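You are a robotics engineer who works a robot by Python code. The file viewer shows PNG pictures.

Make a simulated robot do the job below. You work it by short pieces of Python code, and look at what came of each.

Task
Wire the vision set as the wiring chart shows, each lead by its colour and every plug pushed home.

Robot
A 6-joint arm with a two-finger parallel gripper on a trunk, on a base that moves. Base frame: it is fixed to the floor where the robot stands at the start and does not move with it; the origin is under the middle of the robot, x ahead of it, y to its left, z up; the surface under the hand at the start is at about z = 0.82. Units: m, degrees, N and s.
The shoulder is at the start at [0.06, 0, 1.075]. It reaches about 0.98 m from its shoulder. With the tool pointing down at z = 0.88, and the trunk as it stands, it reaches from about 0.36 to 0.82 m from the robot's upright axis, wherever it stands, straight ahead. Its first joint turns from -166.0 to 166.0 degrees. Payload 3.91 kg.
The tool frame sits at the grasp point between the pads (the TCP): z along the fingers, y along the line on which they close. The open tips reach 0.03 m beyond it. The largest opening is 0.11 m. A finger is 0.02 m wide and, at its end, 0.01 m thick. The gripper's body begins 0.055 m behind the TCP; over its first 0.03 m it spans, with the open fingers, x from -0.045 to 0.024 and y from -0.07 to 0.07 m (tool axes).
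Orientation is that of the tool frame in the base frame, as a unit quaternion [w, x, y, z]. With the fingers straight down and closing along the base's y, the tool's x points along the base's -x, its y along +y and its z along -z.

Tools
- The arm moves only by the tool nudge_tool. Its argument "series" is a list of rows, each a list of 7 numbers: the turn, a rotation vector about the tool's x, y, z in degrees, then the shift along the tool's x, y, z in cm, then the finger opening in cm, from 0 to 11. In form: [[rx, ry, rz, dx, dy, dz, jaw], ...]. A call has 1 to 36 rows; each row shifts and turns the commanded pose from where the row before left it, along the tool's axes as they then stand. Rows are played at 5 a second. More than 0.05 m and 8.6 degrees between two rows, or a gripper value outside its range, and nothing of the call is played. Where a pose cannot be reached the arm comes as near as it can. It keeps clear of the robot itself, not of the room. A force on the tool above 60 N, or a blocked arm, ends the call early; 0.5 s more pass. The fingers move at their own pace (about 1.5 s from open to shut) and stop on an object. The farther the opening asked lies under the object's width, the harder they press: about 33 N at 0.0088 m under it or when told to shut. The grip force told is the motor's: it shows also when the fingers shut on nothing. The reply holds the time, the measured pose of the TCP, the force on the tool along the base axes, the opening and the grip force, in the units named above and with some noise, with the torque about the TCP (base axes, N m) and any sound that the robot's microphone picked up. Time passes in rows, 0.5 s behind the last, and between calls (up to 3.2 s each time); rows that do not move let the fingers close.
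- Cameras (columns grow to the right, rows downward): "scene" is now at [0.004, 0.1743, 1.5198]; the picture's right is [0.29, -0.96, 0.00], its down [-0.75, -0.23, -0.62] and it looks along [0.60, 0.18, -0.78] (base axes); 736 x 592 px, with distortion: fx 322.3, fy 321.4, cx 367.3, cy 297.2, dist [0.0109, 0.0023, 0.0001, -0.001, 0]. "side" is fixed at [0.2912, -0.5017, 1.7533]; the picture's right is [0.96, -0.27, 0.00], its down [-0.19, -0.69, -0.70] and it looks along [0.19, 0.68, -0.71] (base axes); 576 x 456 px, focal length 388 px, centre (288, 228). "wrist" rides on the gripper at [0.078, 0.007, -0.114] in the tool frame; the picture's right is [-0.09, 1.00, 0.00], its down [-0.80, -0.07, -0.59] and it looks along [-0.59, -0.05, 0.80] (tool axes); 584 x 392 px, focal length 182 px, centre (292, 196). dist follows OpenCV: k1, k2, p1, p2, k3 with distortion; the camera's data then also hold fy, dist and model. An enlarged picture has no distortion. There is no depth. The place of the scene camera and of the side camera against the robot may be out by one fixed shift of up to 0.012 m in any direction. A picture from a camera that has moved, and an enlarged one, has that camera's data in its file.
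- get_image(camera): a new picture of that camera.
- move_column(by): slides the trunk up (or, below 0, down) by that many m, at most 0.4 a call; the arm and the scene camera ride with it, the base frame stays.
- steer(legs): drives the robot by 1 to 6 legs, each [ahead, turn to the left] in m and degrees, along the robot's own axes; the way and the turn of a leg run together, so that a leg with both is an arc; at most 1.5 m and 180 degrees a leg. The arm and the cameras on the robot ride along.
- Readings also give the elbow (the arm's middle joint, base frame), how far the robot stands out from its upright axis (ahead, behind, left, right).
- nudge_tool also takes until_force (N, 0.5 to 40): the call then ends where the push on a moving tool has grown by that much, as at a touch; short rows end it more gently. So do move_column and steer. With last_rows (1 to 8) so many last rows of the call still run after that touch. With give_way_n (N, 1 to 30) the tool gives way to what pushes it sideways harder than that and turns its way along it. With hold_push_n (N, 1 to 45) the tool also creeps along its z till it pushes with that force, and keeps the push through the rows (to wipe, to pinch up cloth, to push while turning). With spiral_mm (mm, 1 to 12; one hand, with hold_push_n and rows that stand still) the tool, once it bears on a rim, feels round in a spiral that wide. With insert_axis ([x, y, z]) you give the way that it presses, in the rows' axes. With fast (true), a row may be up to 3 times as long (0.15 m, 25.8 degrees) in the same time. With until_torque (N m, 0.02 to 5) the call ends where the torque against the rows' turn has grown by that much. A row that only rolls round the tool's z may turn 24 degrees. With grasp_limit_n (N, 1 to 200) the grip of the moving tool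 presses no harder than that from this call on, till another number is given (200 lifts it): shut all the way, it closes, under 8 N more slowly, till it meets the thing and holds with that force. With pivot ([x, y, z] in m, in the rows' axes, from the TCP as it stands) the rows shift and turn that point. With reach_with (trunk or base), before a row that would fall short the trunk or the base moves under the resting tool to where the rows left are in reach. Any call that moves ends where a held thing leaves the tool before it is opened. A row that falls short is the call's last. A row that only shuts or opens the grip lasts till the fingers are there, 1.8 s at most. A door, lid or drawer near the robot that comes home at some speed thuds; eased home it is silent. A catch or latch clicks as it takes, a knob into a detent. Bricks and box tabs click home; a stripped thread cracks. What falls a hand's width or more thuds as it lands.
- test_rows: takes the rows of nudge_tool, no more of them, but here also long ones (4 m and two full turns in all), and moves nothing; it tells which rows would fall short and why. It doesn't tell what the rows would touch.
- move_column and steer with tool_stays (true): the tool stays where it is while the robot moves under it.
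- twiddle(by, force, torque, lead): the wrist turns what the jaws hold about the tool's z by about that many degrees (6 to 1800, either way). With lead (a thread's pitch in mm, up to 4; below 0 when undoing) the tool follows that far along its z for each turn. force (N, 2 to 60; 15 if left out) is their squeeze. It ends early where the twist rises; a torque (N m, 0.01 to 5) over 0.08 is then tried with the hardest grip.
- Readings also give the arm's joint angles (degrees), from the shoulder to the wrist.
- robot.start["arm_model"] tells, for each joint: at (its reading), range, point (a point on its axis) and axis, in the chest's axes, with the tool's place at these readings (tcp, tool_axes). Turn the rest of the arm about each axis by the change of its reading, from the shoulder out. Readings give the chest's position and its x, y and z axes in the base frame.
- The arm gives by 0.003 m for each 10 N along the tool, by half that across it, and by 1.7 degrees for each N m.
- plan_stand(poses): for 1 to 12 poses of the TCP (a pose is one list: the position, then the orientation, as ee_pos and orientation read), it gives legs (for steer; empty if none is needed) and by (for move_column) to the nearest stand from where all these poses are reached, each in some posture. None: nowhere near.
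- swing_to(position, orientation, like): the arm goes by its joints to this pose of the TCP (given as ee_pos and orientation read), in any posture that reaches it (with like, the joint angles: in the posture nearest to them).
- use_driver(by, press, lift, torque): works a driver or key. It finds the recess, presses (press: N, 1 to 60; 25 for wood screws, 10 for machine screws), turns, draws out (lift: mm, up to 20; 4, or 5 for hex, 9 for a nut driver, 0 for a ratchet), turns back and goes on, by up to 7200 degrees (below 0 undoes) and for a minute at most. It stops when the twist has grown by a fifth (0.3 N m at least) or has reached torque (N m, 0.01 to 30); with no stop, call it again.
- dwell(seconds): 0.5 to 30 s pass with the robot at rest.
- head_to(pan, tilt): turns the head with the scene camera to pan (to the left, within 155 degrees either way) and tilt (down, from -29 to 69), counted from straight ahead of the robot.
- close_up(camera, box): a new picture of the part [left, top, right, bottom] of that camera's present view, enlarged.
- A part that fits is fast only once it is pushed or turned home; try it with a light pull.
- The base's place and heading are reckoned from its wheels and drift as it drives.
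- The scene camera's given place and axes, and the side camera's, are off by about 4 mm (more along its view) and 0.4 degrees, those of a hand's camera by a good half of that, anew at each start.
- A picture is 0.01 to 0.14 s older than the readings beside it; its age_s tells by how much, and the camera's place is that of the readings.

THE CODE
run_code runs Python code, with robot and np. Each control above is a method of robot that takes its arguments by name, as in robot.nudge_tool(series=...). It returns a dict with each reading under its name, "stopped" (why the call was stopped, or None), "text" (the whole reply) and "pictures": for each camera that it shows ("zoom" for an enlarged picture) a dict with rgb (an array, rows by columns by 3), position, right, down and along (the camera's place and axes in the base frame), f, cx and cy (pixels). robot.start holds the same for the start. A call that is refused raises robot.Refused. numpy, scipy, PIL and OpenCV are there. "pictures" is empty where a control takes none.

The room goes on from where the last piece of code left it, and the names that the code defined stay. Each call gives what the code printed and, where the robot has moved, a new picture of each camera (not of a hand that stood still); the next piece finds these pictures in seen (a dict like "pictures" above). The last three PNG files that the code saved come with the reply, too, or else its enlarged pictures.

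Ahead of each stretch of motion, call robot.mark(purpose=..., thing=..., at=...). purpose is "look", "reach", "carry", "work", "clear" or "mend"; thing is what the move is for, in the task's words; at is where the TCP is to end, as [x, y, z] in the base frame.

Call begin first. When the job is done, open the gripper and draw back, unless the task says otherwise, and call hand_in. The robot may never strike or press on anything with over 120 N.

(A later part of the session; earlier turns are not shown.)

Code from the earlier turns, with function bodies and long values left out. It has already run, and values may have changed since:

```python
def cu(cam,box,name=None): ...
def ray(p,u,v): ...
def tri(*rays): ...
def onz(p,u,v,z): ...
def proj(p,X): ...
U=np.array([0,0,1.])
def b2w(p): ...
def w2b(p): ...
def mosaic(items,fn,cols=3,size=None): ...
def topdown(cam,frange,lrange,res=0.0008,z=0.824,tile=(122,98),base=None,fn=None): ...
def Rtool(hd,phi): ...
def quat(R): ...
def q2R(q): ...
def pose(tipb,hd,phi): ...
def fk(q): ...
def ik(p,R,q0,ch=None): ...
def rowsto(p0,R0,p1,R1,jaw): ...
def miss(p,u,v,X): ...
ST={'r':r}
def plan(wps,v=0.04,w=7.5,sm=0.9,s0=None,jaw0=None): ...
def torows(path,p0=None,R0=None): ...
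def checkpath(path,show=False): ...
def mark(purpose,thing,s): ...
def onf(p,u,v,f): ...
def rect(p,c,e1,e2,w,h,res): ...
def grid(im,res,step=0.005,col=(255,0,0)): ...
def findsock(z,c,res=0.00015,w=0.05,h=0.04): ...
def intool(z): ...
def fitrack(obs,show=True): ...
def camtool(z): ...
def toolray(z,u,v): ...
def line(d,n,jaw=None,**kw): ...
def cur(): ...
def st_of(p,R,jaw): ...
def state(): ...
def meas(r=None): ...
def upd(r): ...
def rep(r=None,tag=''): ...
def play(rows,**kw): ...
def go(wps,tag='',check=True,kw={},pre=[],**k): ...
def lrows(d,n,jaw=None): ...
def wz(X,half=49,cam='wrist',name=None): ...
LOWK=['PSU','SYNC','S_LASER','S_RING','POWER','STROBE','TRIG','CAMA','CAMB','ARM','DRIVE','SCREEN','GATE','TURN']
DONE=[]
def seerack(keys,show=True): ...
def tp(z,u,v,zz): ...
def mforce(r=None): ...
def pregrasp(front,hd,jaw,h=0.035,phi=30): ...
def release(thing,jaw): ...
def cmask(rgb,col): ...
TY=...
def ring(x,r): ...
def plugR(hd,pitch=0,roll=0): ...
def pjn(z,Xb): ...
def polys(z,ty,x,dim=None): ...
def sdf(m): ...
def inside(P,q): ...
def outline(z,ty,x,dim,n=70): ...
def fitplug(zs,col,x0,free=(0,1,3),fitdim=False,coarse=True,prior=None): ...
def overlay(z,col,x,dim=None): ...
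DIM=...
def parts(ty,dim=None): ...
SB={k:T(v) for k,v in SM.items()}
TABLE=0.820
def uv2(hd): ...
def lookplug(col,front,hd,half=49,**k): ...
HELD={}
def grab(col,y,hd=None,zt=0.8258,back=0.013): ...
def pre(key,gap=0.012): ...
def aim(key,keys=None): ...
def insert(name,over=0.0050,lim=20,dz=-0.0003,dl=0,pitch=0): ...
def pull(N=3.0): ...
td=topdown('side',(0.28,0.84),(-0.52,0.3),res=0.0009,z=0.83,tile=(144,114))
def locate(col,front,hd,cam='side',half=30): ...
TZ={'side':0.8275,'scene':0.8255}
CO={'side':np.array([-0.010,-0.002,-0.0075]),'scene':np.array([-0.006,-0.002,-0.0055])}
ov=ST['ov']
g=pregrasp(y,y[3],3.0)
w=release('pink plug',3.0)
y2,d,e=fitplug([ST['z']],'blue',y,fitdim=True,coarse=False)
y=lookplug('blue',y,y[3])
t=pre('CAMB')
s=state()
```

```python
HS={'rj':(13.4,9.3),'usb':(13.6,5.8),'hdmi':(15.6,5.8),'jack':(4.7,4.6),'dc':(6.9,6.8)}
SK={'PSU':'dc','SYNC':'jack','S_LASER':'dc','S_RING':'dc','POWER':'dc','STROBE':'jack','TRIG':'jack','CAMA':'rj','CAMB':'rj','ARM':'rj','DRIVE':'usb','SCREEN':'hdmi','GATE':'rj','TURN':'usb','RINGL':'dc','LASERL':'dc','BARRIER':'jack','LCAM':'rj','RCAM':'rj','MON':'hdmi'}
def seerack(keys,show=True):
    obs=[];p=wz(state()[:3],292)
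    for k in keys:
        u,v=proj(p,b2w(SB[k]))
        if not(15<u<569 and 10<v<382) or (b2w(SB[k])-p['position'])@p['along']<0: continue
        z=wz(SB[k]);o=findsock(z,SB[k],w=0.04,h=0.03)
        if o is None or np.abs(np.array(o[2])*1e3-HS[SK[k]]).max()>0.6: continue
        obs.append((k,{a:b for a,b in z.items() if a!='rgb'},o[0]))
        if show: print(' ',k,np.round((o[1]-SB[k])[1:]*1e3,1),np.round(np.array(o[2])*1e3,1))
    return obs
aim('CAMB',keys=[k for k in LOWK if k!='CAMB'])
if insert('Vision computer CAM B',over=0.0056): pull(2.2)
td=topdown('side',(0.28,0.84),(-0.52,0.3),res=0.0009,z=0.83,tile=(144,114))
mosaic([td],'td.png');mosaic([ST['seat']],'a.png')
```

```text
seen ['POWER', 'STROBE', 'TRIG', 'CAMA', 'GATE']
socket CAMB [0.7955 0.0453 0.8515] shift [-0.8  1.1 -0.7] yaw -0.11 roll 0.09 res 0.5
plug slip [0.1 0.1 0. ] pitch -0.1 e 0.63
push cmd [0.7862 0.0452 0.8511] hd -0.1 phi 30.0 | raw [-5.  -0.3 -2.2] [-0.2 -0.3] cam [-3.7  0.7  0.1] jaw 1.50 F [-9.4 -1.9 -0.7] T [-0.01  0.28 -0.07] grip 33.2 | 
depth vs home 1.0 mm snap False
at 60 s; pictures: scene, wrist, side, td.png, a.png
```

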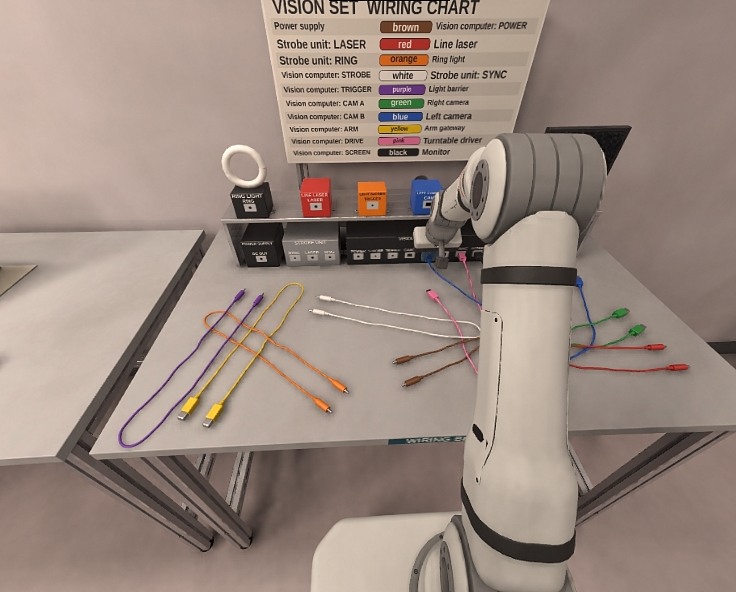

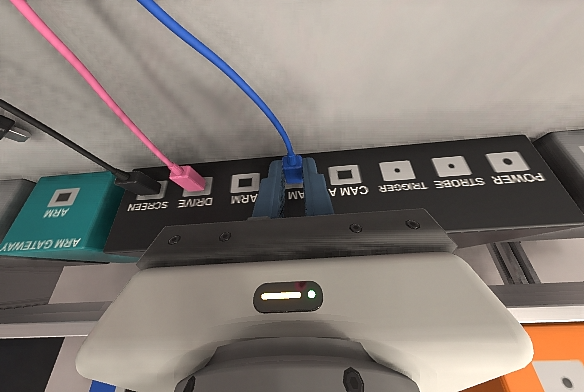

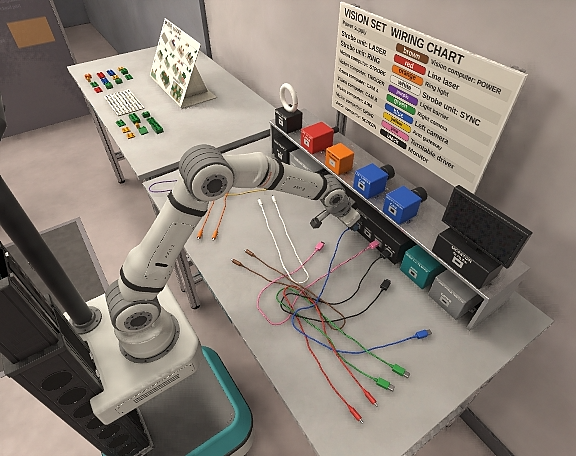

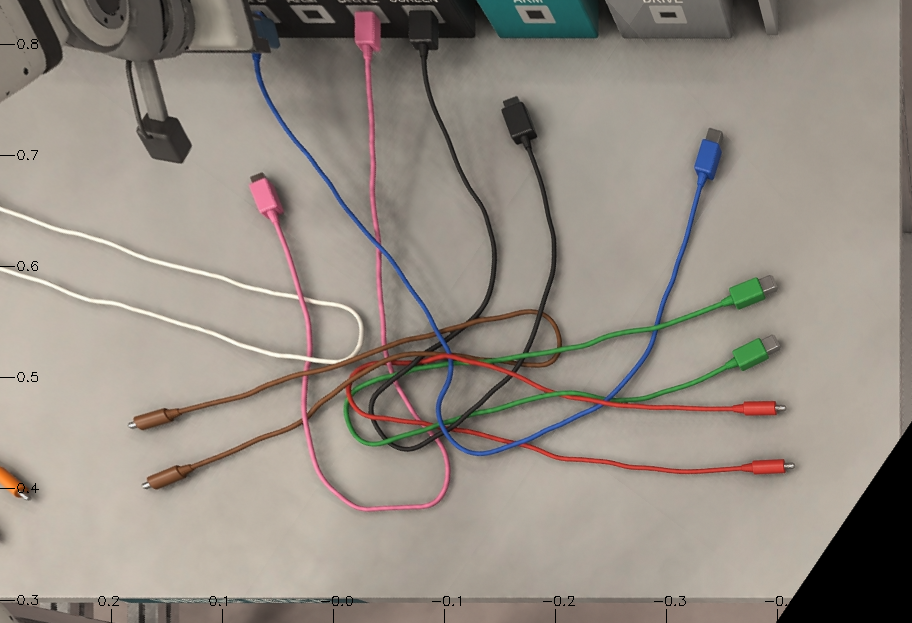

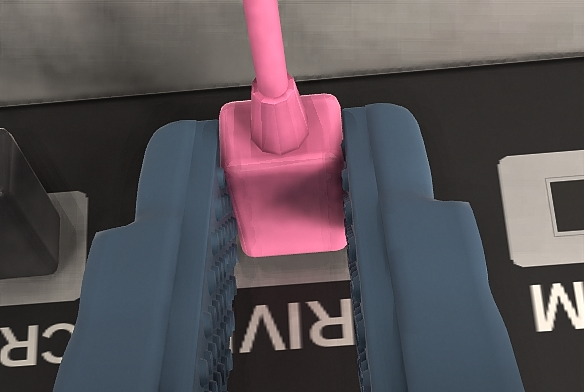

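```python
def more(d=0.003,lim=14):
    s=state();mark('work',f'press the {HELD["col"]} plug home',[*ST['home'],s[3],s[4]])
    r=play(lrows(uv2(s[3])*d,max(1,int(round(d/0.001)))),until_force=lim);rep(tag='more');m=meas()*0.7+st_of(*ST['cam'],0)*0.3
    ST['snap']='snap' in r['text'] or 'click' in r['text'];print('depth vs home %.1f mm'%((m[:3]-ST['home'])@uv2(s[3])*1e3),'snap',ST['snap']);return ST['snap']
a=wz(state()[:3])['rgb']
if more(): pull(2.2)
mosaic([a,wz(state()[:3]+[0.006,0,0])['rgb']],'a.png',cols=2)
```

```text
more cmd [0.7892 0.0452 0.8511] hd -0.1 phi 30.0 | raw [-5.4 -1.2 -1.1] [-0.1 -0.6] cam [-4.9  0.  -0.7] jaw 1.50 F [-13.8  -1.4  -2.3] T [-0.03  0.42 -0.03] grip 32.9 | heard: snap
depth vs home 3.4 mm snap True
pull cmd [0.7823 0.0452 0.8511] hd -0.1 phi 30.0 | raw [ 1.  -0.7 -1.8] [-0.3  0.4] cam [0.4 0.2 0.3] jaw 1.50 F [ 4.4 -2.4 -3.3] T [-0.04 -0.01 -0.1 ] grip 32.8 | mean force: [4.91, -1.02, -3.36]
pull force [ 4.3 -2.5 -3.4]
at 63 s; pictures: scene, wrist, side, a.png
```

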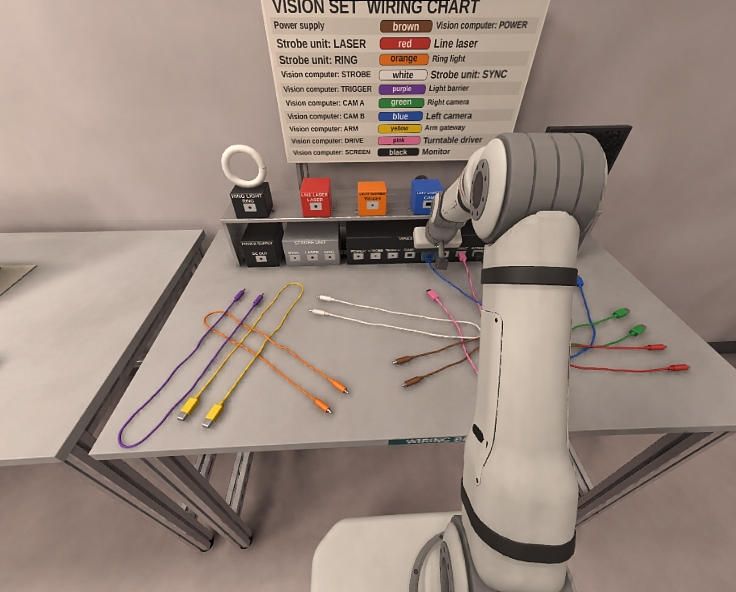

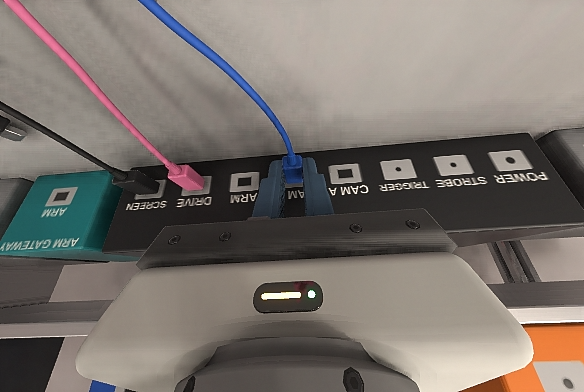

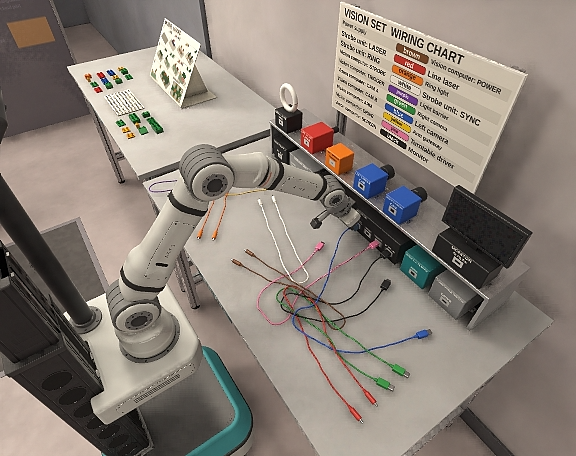

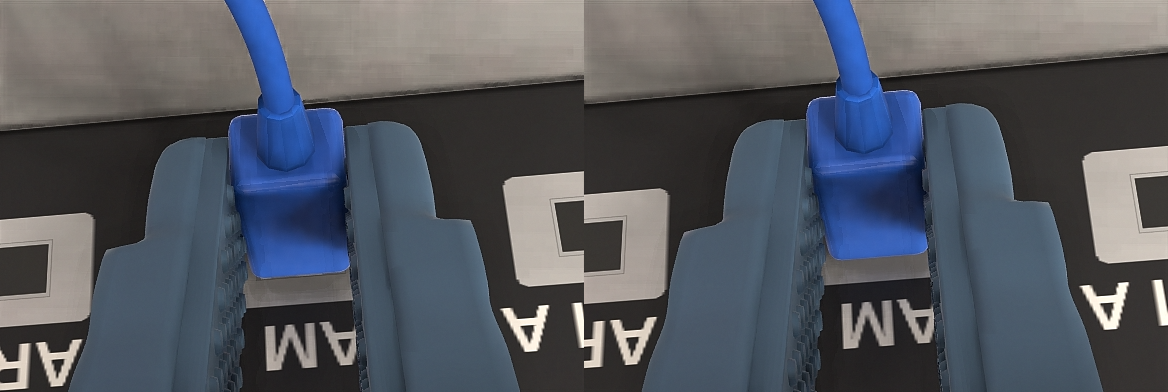

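```python
def pull(N=2.8):
    s=state();f=-w2b(ST['r']['wrist_force'])[0];d=(f+N)*0.00039;a=uv2(s[3])
    mark('work',f'light pull on the {HELD["col"]} plug',[*(s[:3]-a*d),s[3],s[4]])
    play(lrows(-a*d,3)+lrows((0,0,0),2));rep(tag='pull');f=mforce();print('pull force',np.round(f,1))
    if f[0]<1.5:
        play(lrows(-a*0.0012,1)+lrows((0,0,0),2));f=mforce();print('pull force',np.round(f,1))
    z=wz(state()[:3]+[0.006,0,0]);ST['seat']=z['rgb']
    if f[0]>1.5: DONE.append(ST['key'])
    return f[0]>1.5
y=np.array([0.663,0.059,0.826,22,0,0]);g=pregrasp(y,y[3],3.1)
w=release('blue plug',3.1);mark('reach','pink plug',g)
go([w,(0.69,0.05,0.885,15,30,3.1,0.025),g+[0.02]],'pre')
y=lookplug('pink',y,y[3]);mosaic([ST['ov']],'a.png',cols=2)
```

```text
rows 10 ikerr 0.0 maxstep 11 min|q6| 26 max [ 12.  32.   0. 115.  38.  27.  65.]
pre cmd [0.6519 0.0545 0.861 ] hd 22.0 phi 30.0 | raw [-1.3 -1.9 -1.3] [0.1 0.2] cam [ 0.   0.5 -0.5] jaw 3.07 F [0.3 0.2 0.4] T [ 0.01 -0.03  0.  ] grip 0.0 | 
plug pink [0.667  0.0594 0.826 ] hd 21.7 e 0.92
at 66 s; pictures: scene, wrist, side, a.png
```

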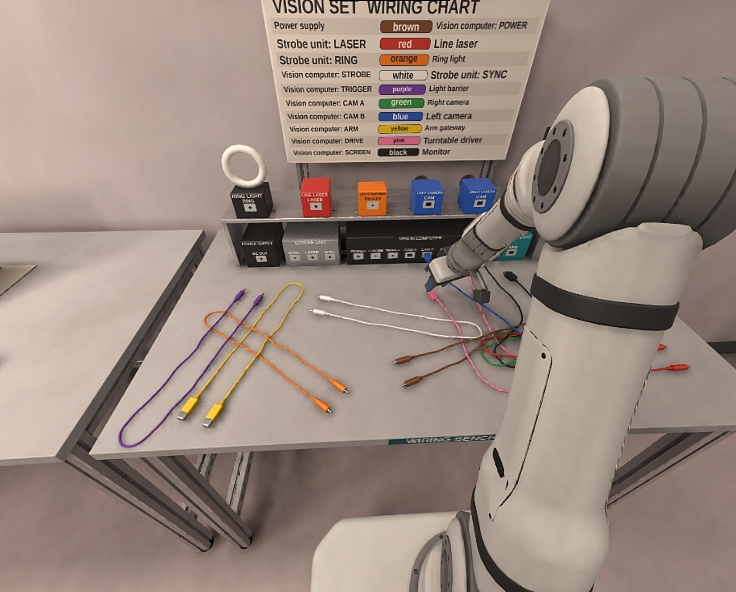

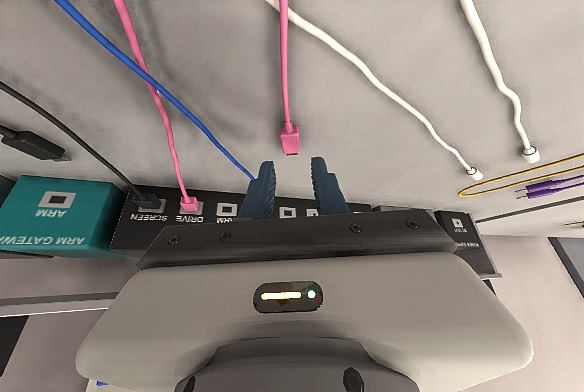

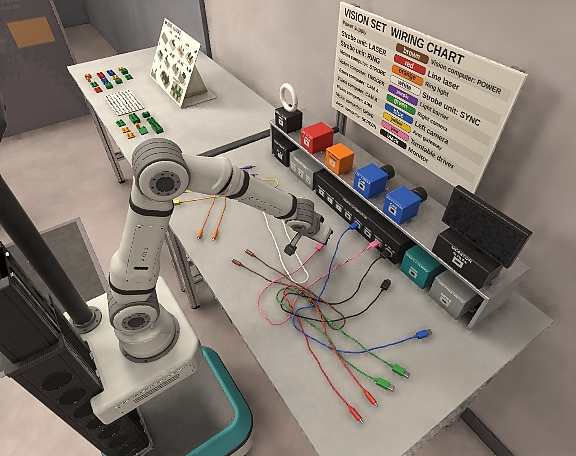

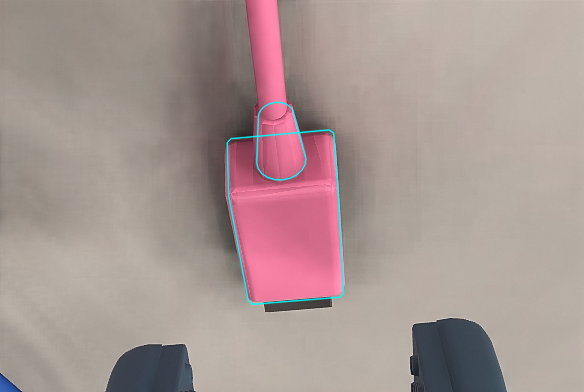

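```python
grab('pink',y)
t=pre('TURN');s=state();mark('carry','pink plug to Turntable driver',t)
go([(s[0]+0.003,s[1]-0.005,0.875,s[3]-5,30,0,0.025),(0.67,-0.10,0.905,-8,30,0),(0.70,-0.27,0.89,-14,30,0),(t[0]-0.022,t[1],t[2]+0.006,-2,30,0,0.02),t+[0.015]],'carry',v=0.028)
aim('TURN');mosaic([HELD['ov'],ST['aimov']],'a.png',cols=2)
```

```text
down cmd [0.6549 0.0546 0.8258] hd 21.7 phi 30.0 | raw [-0.3 -0.4 -0.7] [0.3 0.2] cam [-0.1  0.2 -0.1] jaw 3.08 F [-0.2  0.1  6. ] T [0.14 0.02 0.02] grip 0.1 | 
grip cmd [0.6549 0.0546 0.8258] hd 21.7 phi 30.0 | raw [-1.7  0.7  0.3] [0.4 0.4] cam [-1.3  2.2  0.2] jaw 1.61 F [-0.9  3.4  6.1] T [0.14 0.04 0.02] grip 33.3 | mean force: [-1.56, 1.63, 5.87]
held [13.2 -0.  -0. ] e 0.87 free z [12.2  0.   0.6] e 0.83
rows 21 ikerr 0.0 maxstep 8 min|q6| 23 max [ 38.  50.   0. 116.  43.  48.  70.]
carry cmd [ 0.7632 -0.3145  0.8508] hd -0.0 phi 30.0 | raw [ 0.3 -0.4  2.7] [0.  0.3] cam [1.1 1.2 2.1] jaw 1.61 F [-0.6  0.7 -0.4] T [-0.03  0.02  0.02] grip 32.9 | 
seen ['GATE']
socket TURN [ 0.7961 -0.3115  0.8477] shift [-0.3  2.9 -3.1] yaw 0.06 roll -0.05 res 0.6
plug slip [-0.5  0.1  0. ] pitch -1.1 e 0.93
at 73 s; pictures: scene, wrist, side, a.png
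```

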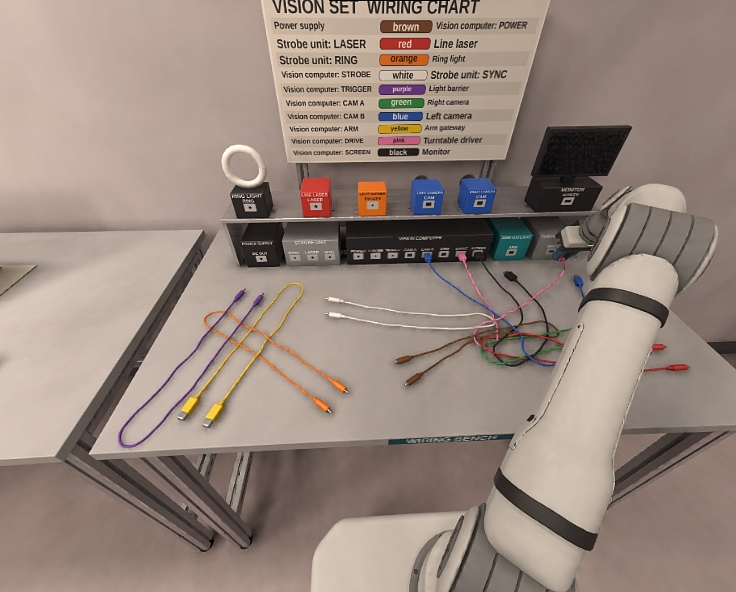

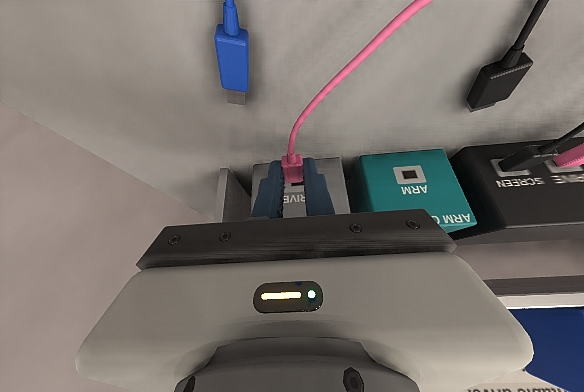

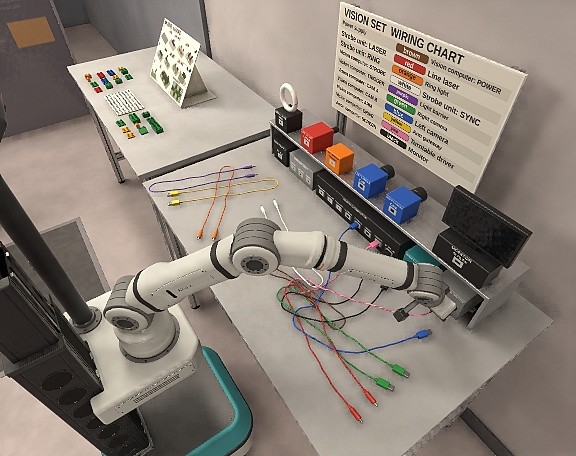

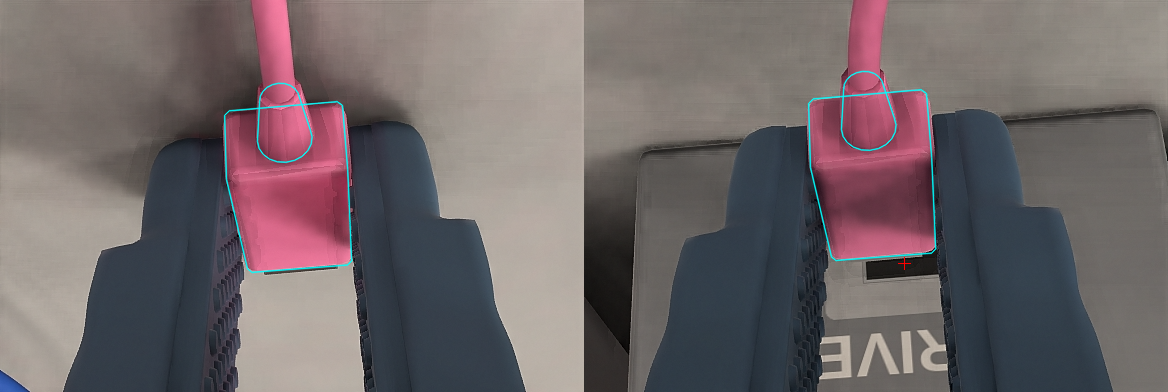

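```python
HELD['off']=np.array([0.0119,0,0.0007])
def seat(name,**k):
    k.setdefault('over',0.0072)
    ok=insert(name,**k)
    if not ok:
        m=meas()*0.7+st_of(*ST['cam'],0)*0.3
        if (m[:3]-ST['home'])@uv2(state()[3])>-0.004 and -w2b(ST['r']['wrist_force'])[0]<22: ok=more()
    return ok and pull()
print(seat('Turntable driver DRIVE',dz=0))
td=topdown('scene',(0.28,0.84),(-0.3,0.68),res=0.001,z=0.828)
mosaic([td],'td.png');mosaic([ST['seat']],'a.png')
```

```text
push cmd [ 0.7914 -0.3116  0.847 ] hd 0.1 phi 30.0 | raw [-6.6 -0.5  2.2] [ 0.1 -0.1] cam [-4.9  0.9  2.6] jaw 1.60 F [-13.3   2.7   1.4] T [0.08 0.3  0.05] grip 32.6 | heard: snap
depth vs home 1.1 mm snap True
pull cmd [ 0.7851 -0.3117  0.847 ] hd 0.1 phi 30.0 | raw [-0.4 -0.4  2.1] [-0.2  0.4] cam [1.6 1.  3. ] jaw 1.60 F [-0.8 -2.8  0.9] T [-0.05  0.01 -0.07] grip 32.9 | mean force: [-0.29, -2.5, 0.67]
pull force [-1.1 -2.3  0.7]
pull force [ 3.5 -3.2  0.2]
True
at 78 s; pictures: scene, wrist, side, td.png, a.png
```

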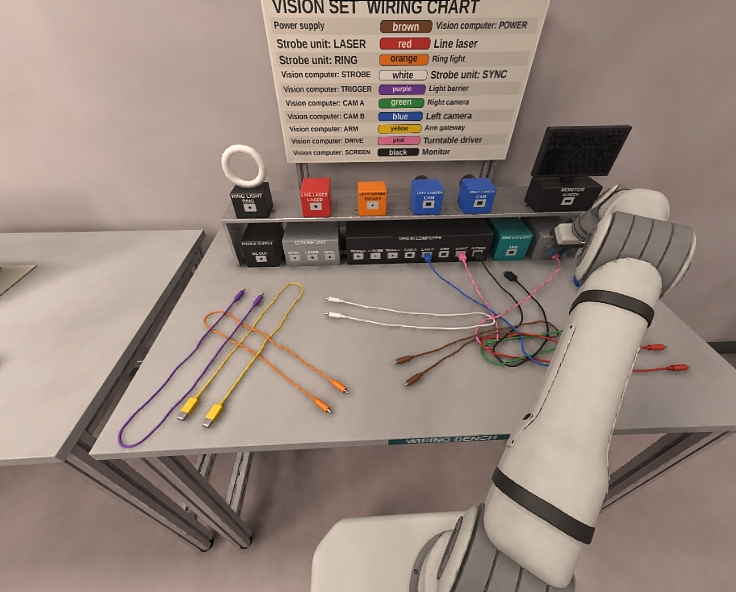

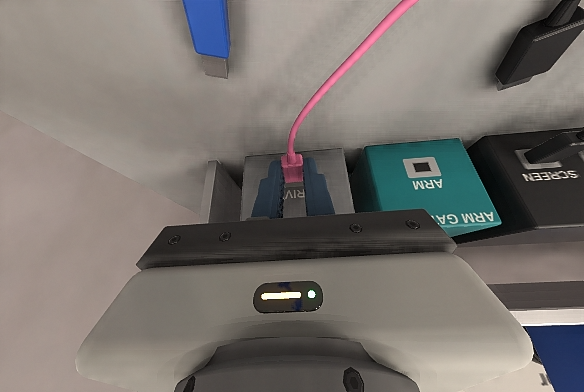

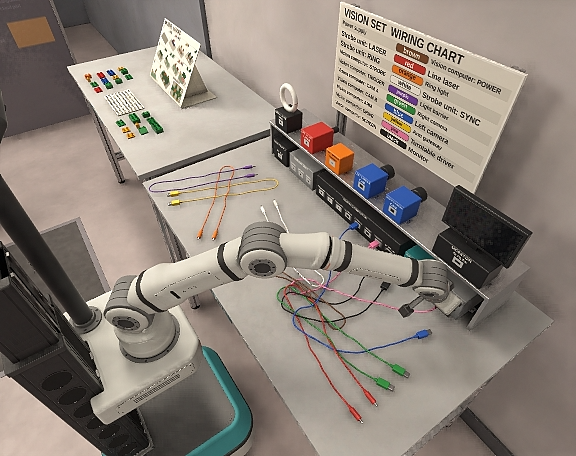

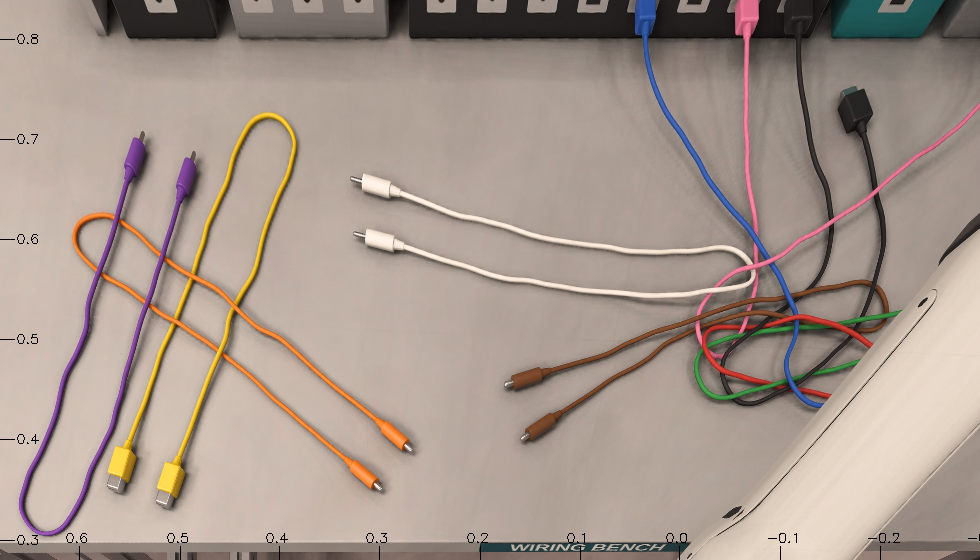

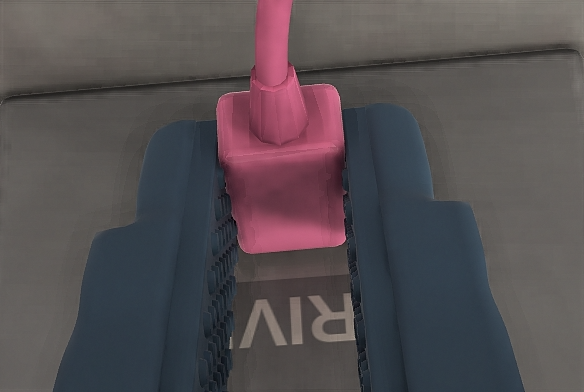

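```python
y=locate('black',[0.745,-0.168],15,'scene');ov=ST['ov'];y=locate('black',[0.75,-0.163],15,'side');ov2=ST['ov']
g=pregrasp(y,y[3],3.5)
w=release('pink plug',3.3);mark('reach','black plug',g)
go([w,(0.735,-0.20,0.885,y[3]-4,30,3.5,0.025),g+[0.02]],'pre')
y=lookplug('black',y,y[3]);mosaic([ov2,ST['ov']],'a.png',cols=2)
```

```text
located black [ 0.7313 -0.169   0.826 ] hd 19.5 e 0.69
located black [ 0.7269 -0.1743  0.826 ] hd 11.0 e 2.57
rows 11 ikerr 0.0 maxstep 5 min|q6| 39 max [37. 52.  0. 89. 32. 50. 64.]
pre cmd [ 0.7152 -0.1766  0.861 ] hd 11.0 phi 30.0 | raw [-1.  -0.4 -0.8] [0.3 0.4] cam [0.5 0.2 0. ] jaw 4.87 F [-0.6  0.  -0.4] T [ 0.04  0.02 -0.03] grip 0.1 | 
plug black [ 0.7334 -0.1674  0.826 ] hd 19.1 e 1.15
at 83 s; pictures: scene, wrist, side, a.png
```

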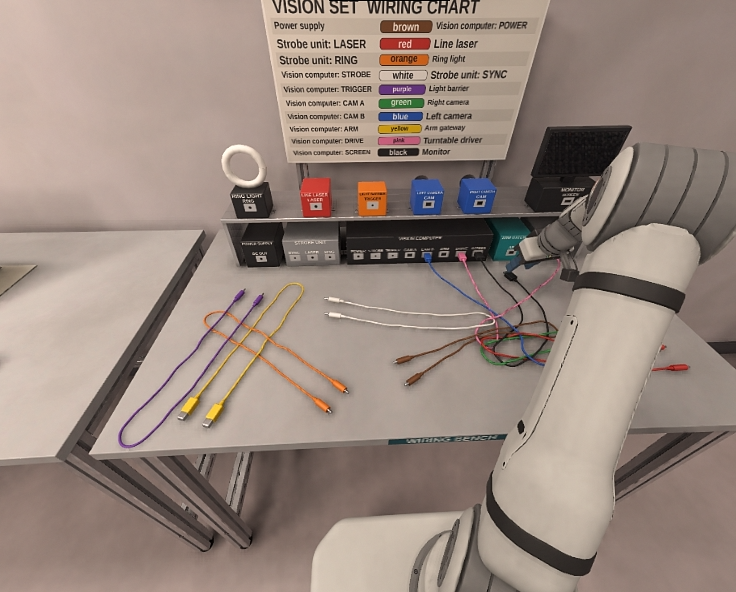

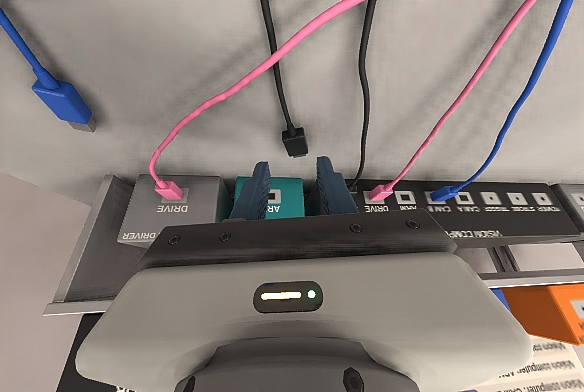

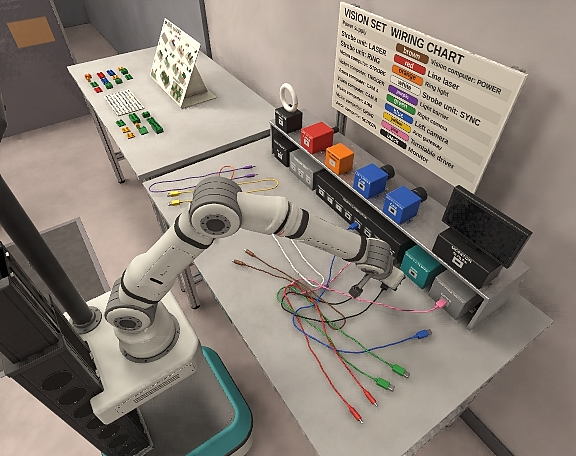

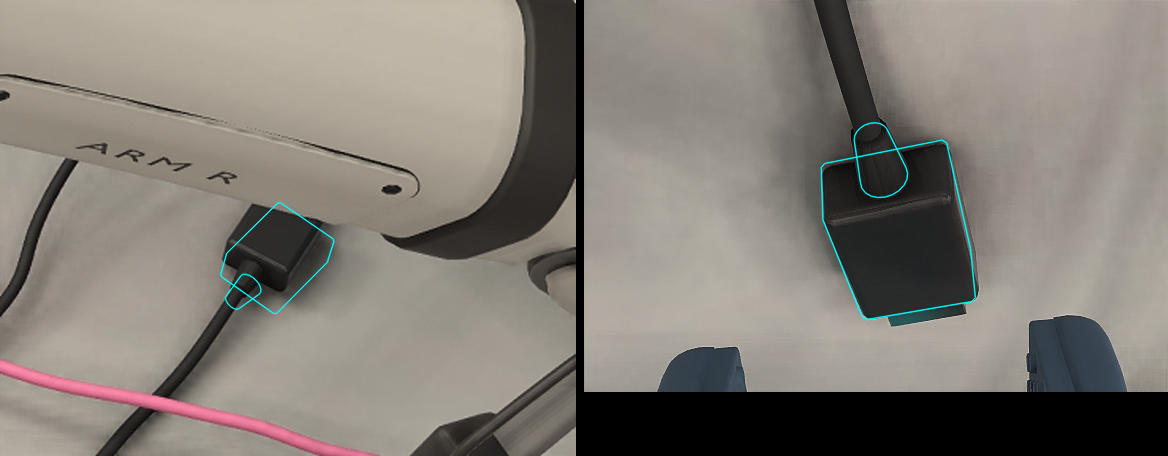

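```python
def torows(path,p0=None,R0=None):
    if p0 is None: p0,R0=cur()
    rows=[];j=ST['jaw'];jend=path[-1][5]
    for s in path:
        if abs(s[5]-j)>0.35 and (abs(s[5]-jend)>0.35 or s[5]==jend): j=s[5]
        elif abs(s[5]-jend)<=0.35 and abs(jend-j)>0.35: j=jend
        p,R=pose(s[:3],s[3],s[4]);rows.append(rowsto(p0,R0,p,R,min(11,max(0,j))));p0,R0=p,R
    return rows
def zerr():
    s=state();return 0.6*(meas()[2]-s[2])+0.4*(st_of(*ST['cam'],0)[2]-s[2])
def lookplug(col,front,hd,half=49,**k):
    z=wz(np.r_[front[:2],0.826]-uv2(hd)*0.016,half)
    y,d,e=fitplug([z],col,[front[0],front[1],TABLE+DIM[TY[col]][2]/2-zerr(),hd,0,0],**k)
    print('plug',col,y[:3],'hd %.1f e %.2f'%(y[3],e));ST['ov']=overlay(z,col,y);ST['pl']=y;ST['z']=z;return y
def grab(col,y,hd=None,zt=0.8262,back=0.0135):
    hd=y[3] if hd is None else hd;s=state();hd+=360*np.round((ST['hd']-hd)/360);zt=zt-zerr()
    c=y[:3]-uv2(y[3])*back;g=[c[0],c[1],zt,hd,s[4],s[5]]
    mark('reach',col+' plug',g)
    go([[c[0],c[1],zt+0.018,hd,s[4],s[5]],g],'down',v=0.014,sm=0.7,check=False)
    fz=ST['r']['wrist_force'][2]
    play(lrows((0,0,max(0,fz-2)*0.00025),1,0)+lrows((0,0,0),1,0));rep(tag='grip')
    s=state();z=wz(s[:3]);zz=s[2]+zerr()
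    if fz>2: zz=0.8251
    zz=max(zz,0.8251)
    x0=np.r_[s[:2]+uv2(hd)[:2]*back,s[2]+TABLE+DIM[TY[col]][2]/2-zz,hd,0,0]
    yy,d,e=fitplug([z],col,x0,free=(0,1),coarse=False);y3,_,e3=fitplug([z],col,yy,free=(0,1,2),coarse=False)
    Rp=plugR(hd);HELD.update(col=col,off=Rp.T@(yy[:3]-s[:3]),z=z,ov=overlay(z,col,yy),phi=s[4])
    print('held',np.round(HELD['off']*1e3,1),'e %.2f'%e,'free z',np.round(Rp.T@(y3[:3]-s[:3])*1e3,1),'e %.2f'%e3)
y=lookplug('black',y,y[3])
grab('black',y)
t=pre('MON');s=state();mark('carry','black plug to Monitor',t)
go([(s[0]-0.005,s[1]-0.005,0.87,s[3]-3,30,0,0.025),(0.715,-0.25,0.96,-3,30,0),(t[0]-0.022,t[1]+0.003,t[2]-0.002,0,30,0,0.02),t+[0.015]],'carry',v=0.028)
aim('MON');mosaic([HELD['ov'],ST['aimov']],'a.png',cols=2)
```

```text
plug black [ 0.7328 -0.1675  0.8265] hd 19.1 e 1.24
down cmd [ 0.7201 -0.1719  0.8267] hd 19.1 phi 30.0 | raw [0.5 0.4 0.6] [-0.1  0.4] cam [1.5 0.  1.5] jaw 3.51 F [ 0.3 -0.7  0.4] T [ 0.05 -0.01 -0.03] grip 0.0 | 
grip cmd [ 0.7201 -0.1719  0.8267] hd 19.1 phi 30.0 | raw [0.6 0.4 0.3] [-0.1  0.4] cam [1.6 0.  1.3] jaw 1.98 F [-0.5  0.1  0.3] T [-0.02 -0.02 -0.02] grip 32.6 | mean force: [-0.14, -0.13, 0.16]
held [13.4  0.3 -1.3] e 6.02 free z [-9.7 -0.2 11. ] e 3.81
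rows 13 ikerr 0.0 maxstep 7 min|q6| 41 max [37. 45.  0. 87. 36. 66. 75.]
carry cmd [ 0.7655 -0.2999  1.0033] hd -0.0 phi 30.0 | raw [-1.   1.6 -1.1] [-0.1  0.5] cam [0.6 1.8 0.6] jaw 1.98 F [-0.5  0.4  0.7] T [-0.02  0.01 -0.02] grip 33.4 | 
seen ['GATE', 'RCAM', 'MON']
socket MON [ 0.7989 -0.2972  1.0007] shift [-0.5  2.7 -1.3] yaw 0.13 roll -0.19 res 0.8
plug slip [-1.8 -0.2  0. ] pitch -2.9 e 0.83
at 88 s; pictures: scene, wrist, side, a.png
```

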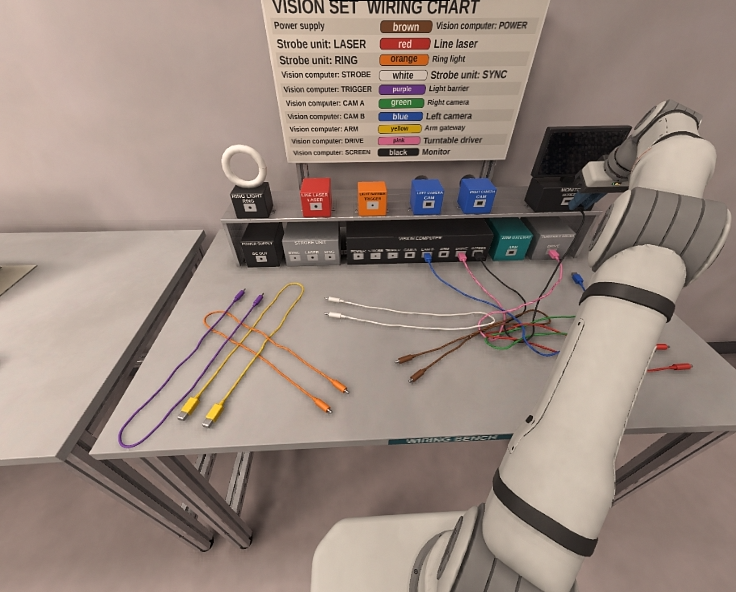

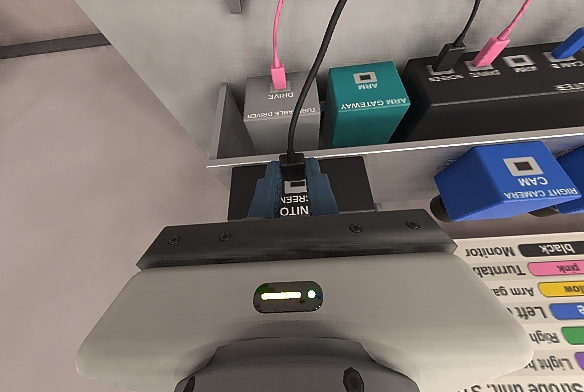

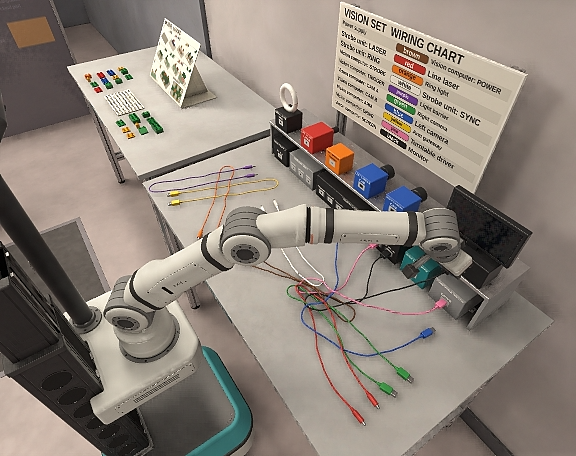

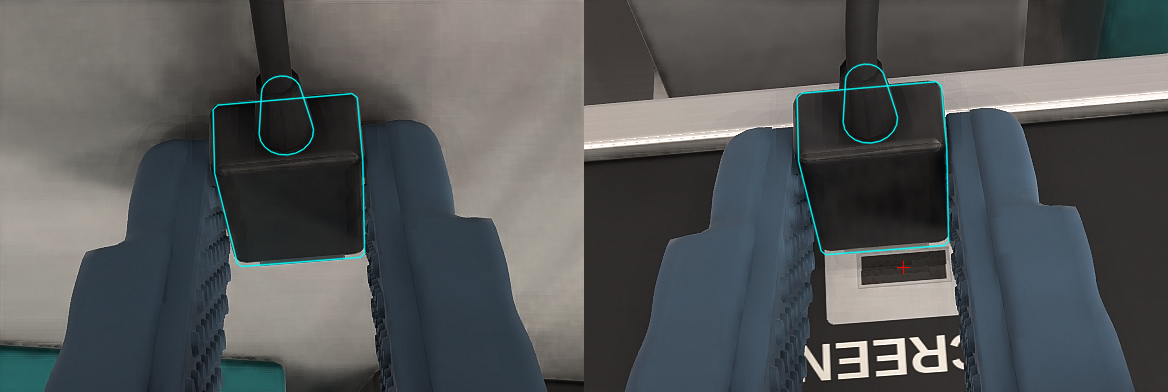

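```python
HELD['off']=np.array([0.0124,0,-0.0011]);ST['lat']=0.0001
print(seat('Monitor SCREEN',dz=0))
td=topdown('side',(0.28,0.84),(-0.52,0.3),res=0.001,z=0.83,tile=(144,114))
mosaic([td],'td.png');mosaic([ST['seat']],'a.png')
```

```text
push cmd [ 0.7937 -0.2973  1.0018] hd 0.1 phi 30.0 | raw [-5.8  0.4  0.2] [ 0.1 -0.4] cam [-5.   0.8  0.1] jaw 1.96 F [-11.9   0.4  -4.5] T [ 0.02  0.41 -0.03] grip 33.2 | heard: snap
depth vs home 1.6 mm snap True
pull cmd [ 0.788  -0.2973  1.0018] hd 0.1 phi 30.0 | raw [-0.   0.4  0. ] [0.1 0.3] cam [0.8 1.8 0.1] jaw 1.96 F [-2.7  0.2 -3.8] T [-0.03  0.15 -0.05] grip 32.8 | mean force: [-1.98, -0.56, -4.26]
pull force [-2.1  0.1 -4.3]
pull force [ 2.7 -0.7 -4.9]
True
at 93 s; pictures: scene, wrist, side, td.png, a.png
```

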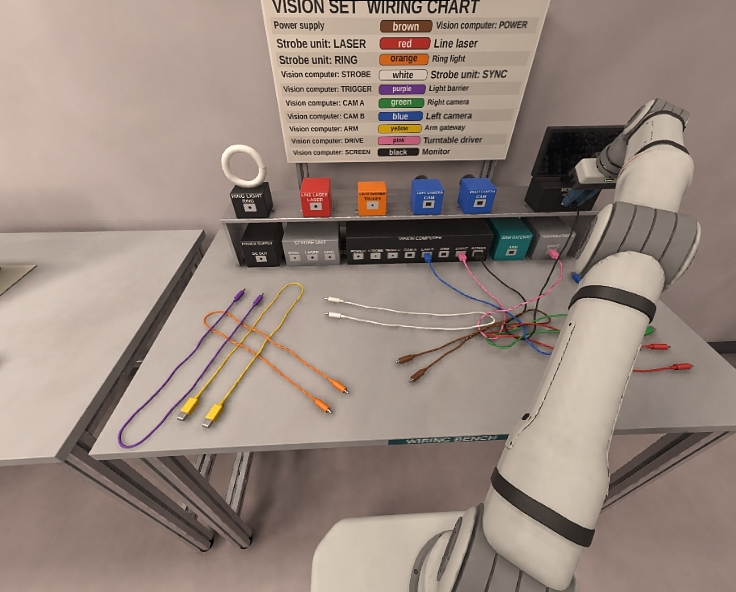

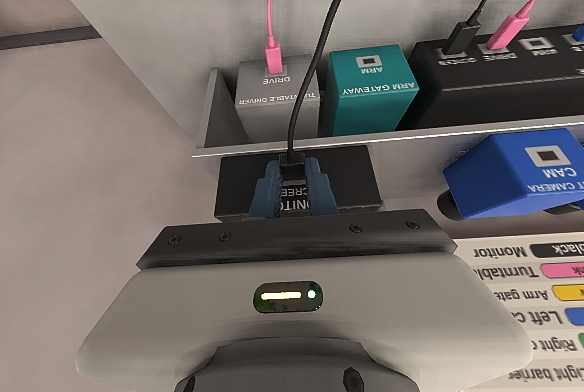

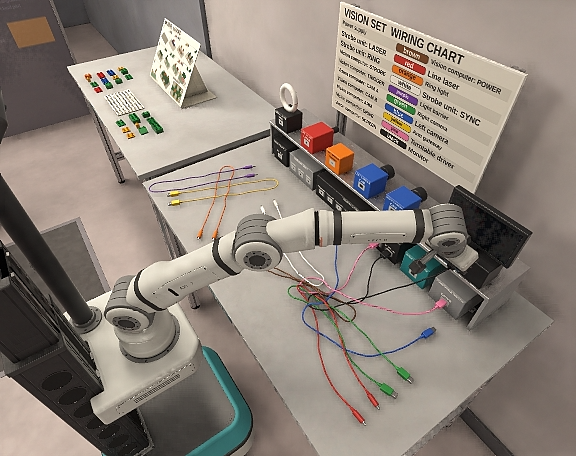

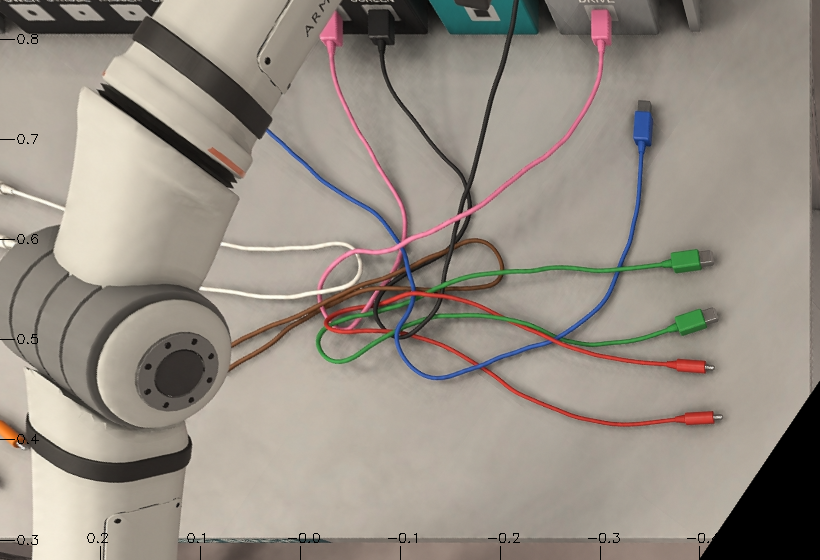

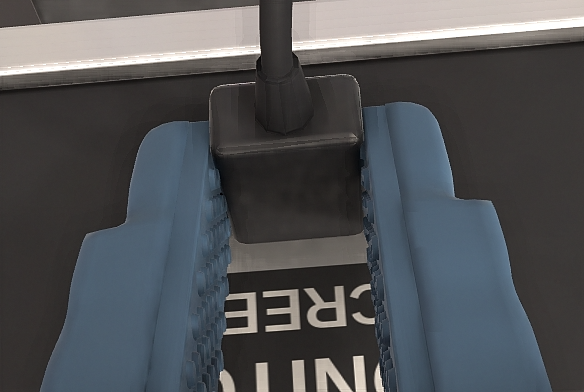

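```python
def pull(N=2.8):
    s=state();f=-w2b(ST['r']['wrist_force'])[0];c=0.00039+0.00009*min(1,abs(s[1]-0.1)/0.4);d=(f+N)*c;a=uv2(s[3])
    mark('work',f'light pull on the {HELD["col"]} plug',[*(s[:3]-a*d),s[3],s[4]])
    play(lrows(-a*d,3)+lrows((0,0,0),2));rep(tag='pull');f=mforce();print('pull force',np.round(f,1))
    if f[0]<1.5:
        play(lrows(-a*0.001,1)+lrows((0,0,0),2));f=mforce();print('pull force',np.round(f,1))
    z=wz(state()[:3]+[0.006,0,0]);ST['seat']=z['rgb']
    if f[0]>1.5: DONE.append(ST['key'])
    return f[0]>1.5
y=locate('green',[0.578,-0.398],-88);ov=ST['ov']
g=pregrasp(y,y[3],3.0)
w=release('black plug',3.5);mark('reach','green plug',g)
go([w,(0.69,-0.355,1.01,-35,30,3.0,0.03),(0.585,-0.385,0.915,-78,30,3.0),g+[0.02]],'pre')
y=lookplug('green',y,y[3]);mosaic([ov,ST['ov']],'a.png',cols=2)
```

```text
located green [ 0.5691 -0.4019  0.8263] hd -82.1 e 1.20
rows 18 ikerr 0.0 maxstep 10 min|q6| 40 max [40. 50.  0. 88. 32. 70. 64.]
pre cmd [ 0.5674 -0.3901  0.861 ] hd -82.1 phi 30.0 | raw [-0.4 -0.5 -1.6] [-0.2  0.5] cam [ 1.8  0.9 -0.5] jaw 2.96 F [-0.8 -0.3 -0.6] T [0.01 0.02 0.  ] grip 0.1 | 
plug green [ 0.5723 -0.4025  0.8274] hd -82.6 e 1.01
at 98 s; pictures: scene, wrist, side, a.png
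```

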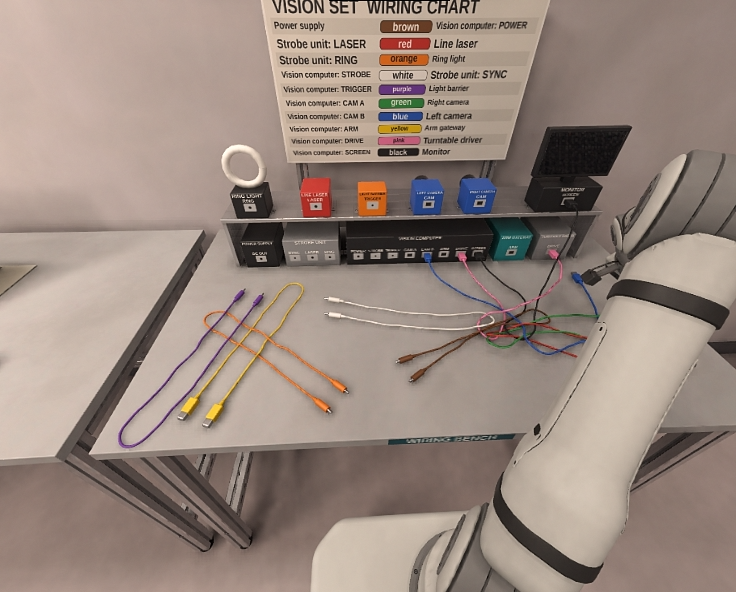

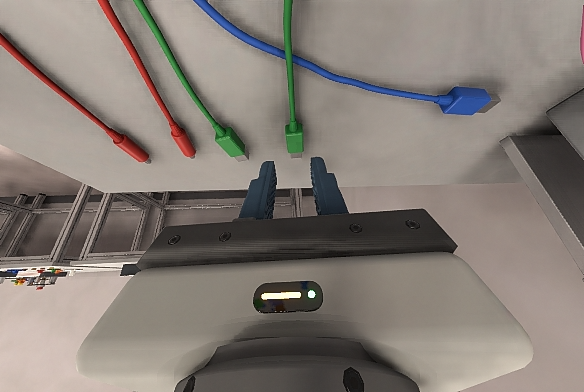

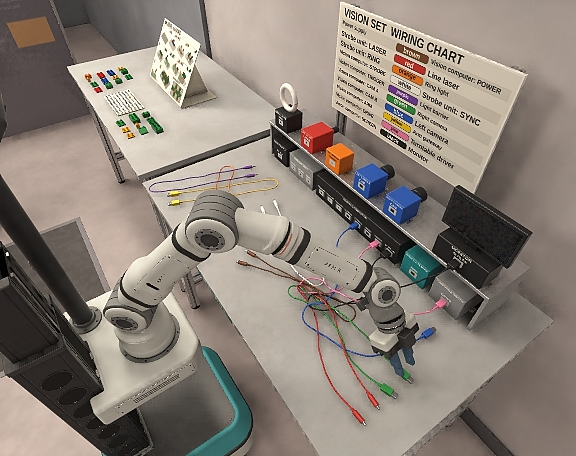

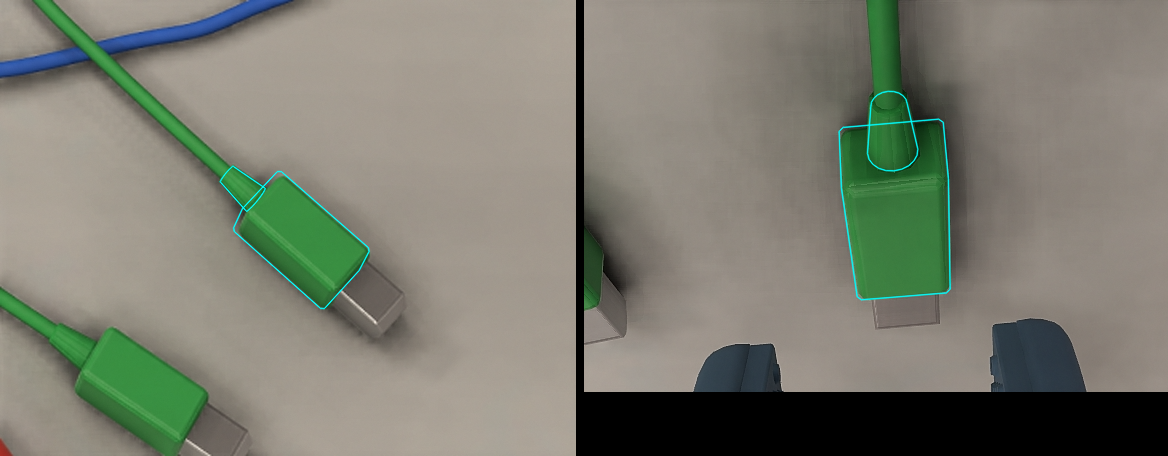

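```python
DIM['rj'][1]=0.0153
grab('green',y)
t=pre('CAMA');s=state();mark('carry','green plug to Vision computer CAM A',t)
go([(s[0]-0.003,s[1]+0.008,0.875,s[3],30,0,0.025),(0.555,-0.29,0.955,-65,30,0),(0.575,-0.10,0.985,-20,30,0),(0.68,0.06,0.92,12,30,0),(t[0]-0.022,t[1],t[2]+0.008,3,30,0,0.025),t+[0.015]],'carry',v=0.032)
aim('CAMA');mosaic([HELD['ov'],ST['aimov']],'a.png',cols=2)
```

```text
down cmd [ 0.5706 -0.3891  0.8273] hd -82.6 phi 30.0 | raw [ 0.6 -0.9 -0.9] [-0.   0.3] cam [ 2.  -1.4 -0.3] jaw 2.96 F [0.4 1.2 0.4] T [-0.02 -0.03  0.  ] grip 0.1 | 
grip cmd [ 0.5706 -0.3891  0.8273] hd -82.6 phi 30.0 | raw [ 0.6 -0.9 -1.1] [-0.   0.3] cam [ 1.7 -2.  -0.2] jaw 1.47 F [ 0.3 -0.4  0.4] T [-0.03  0.01  0.02] grip 33.2 | mean force: [-0.11, 0.02, -0.18]
held [12.8  0.1 -0.3] e 0.85 free z [11.2  0.1  0.5] e 0.98
rows 26 ikerr 0.0 maxstep 9 min|q6| 23 max [ 40.  36.   0. 114.  34.  40.  68.]
carry cmd [0.7587 0.0925 0.8527] hd -0.0 phi 30.0 | raw [-0.7 -1.3 -0.5] [-0.1  0.4] cam [ 2.9 -0.1 -0.9] jaw 1.47 F [-1.2 -0.  -0.2] T [-0.01 -0.01  0.03] grip 32.3 | 
seen ['S_RING', 'POWER', 'STROBE', 'TRIG', 'ARM']
socket CAMA [0.7954 0.0944 0.8518] shift [-0.8  1.9 -0.6] yaw 0.13 roll 0.37 res 0.7
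plug slip [-0.3 -0.   0. ] pitch -1.0 e 0.67
at 106 s; pictures: scene, wrist, side, a.png
```

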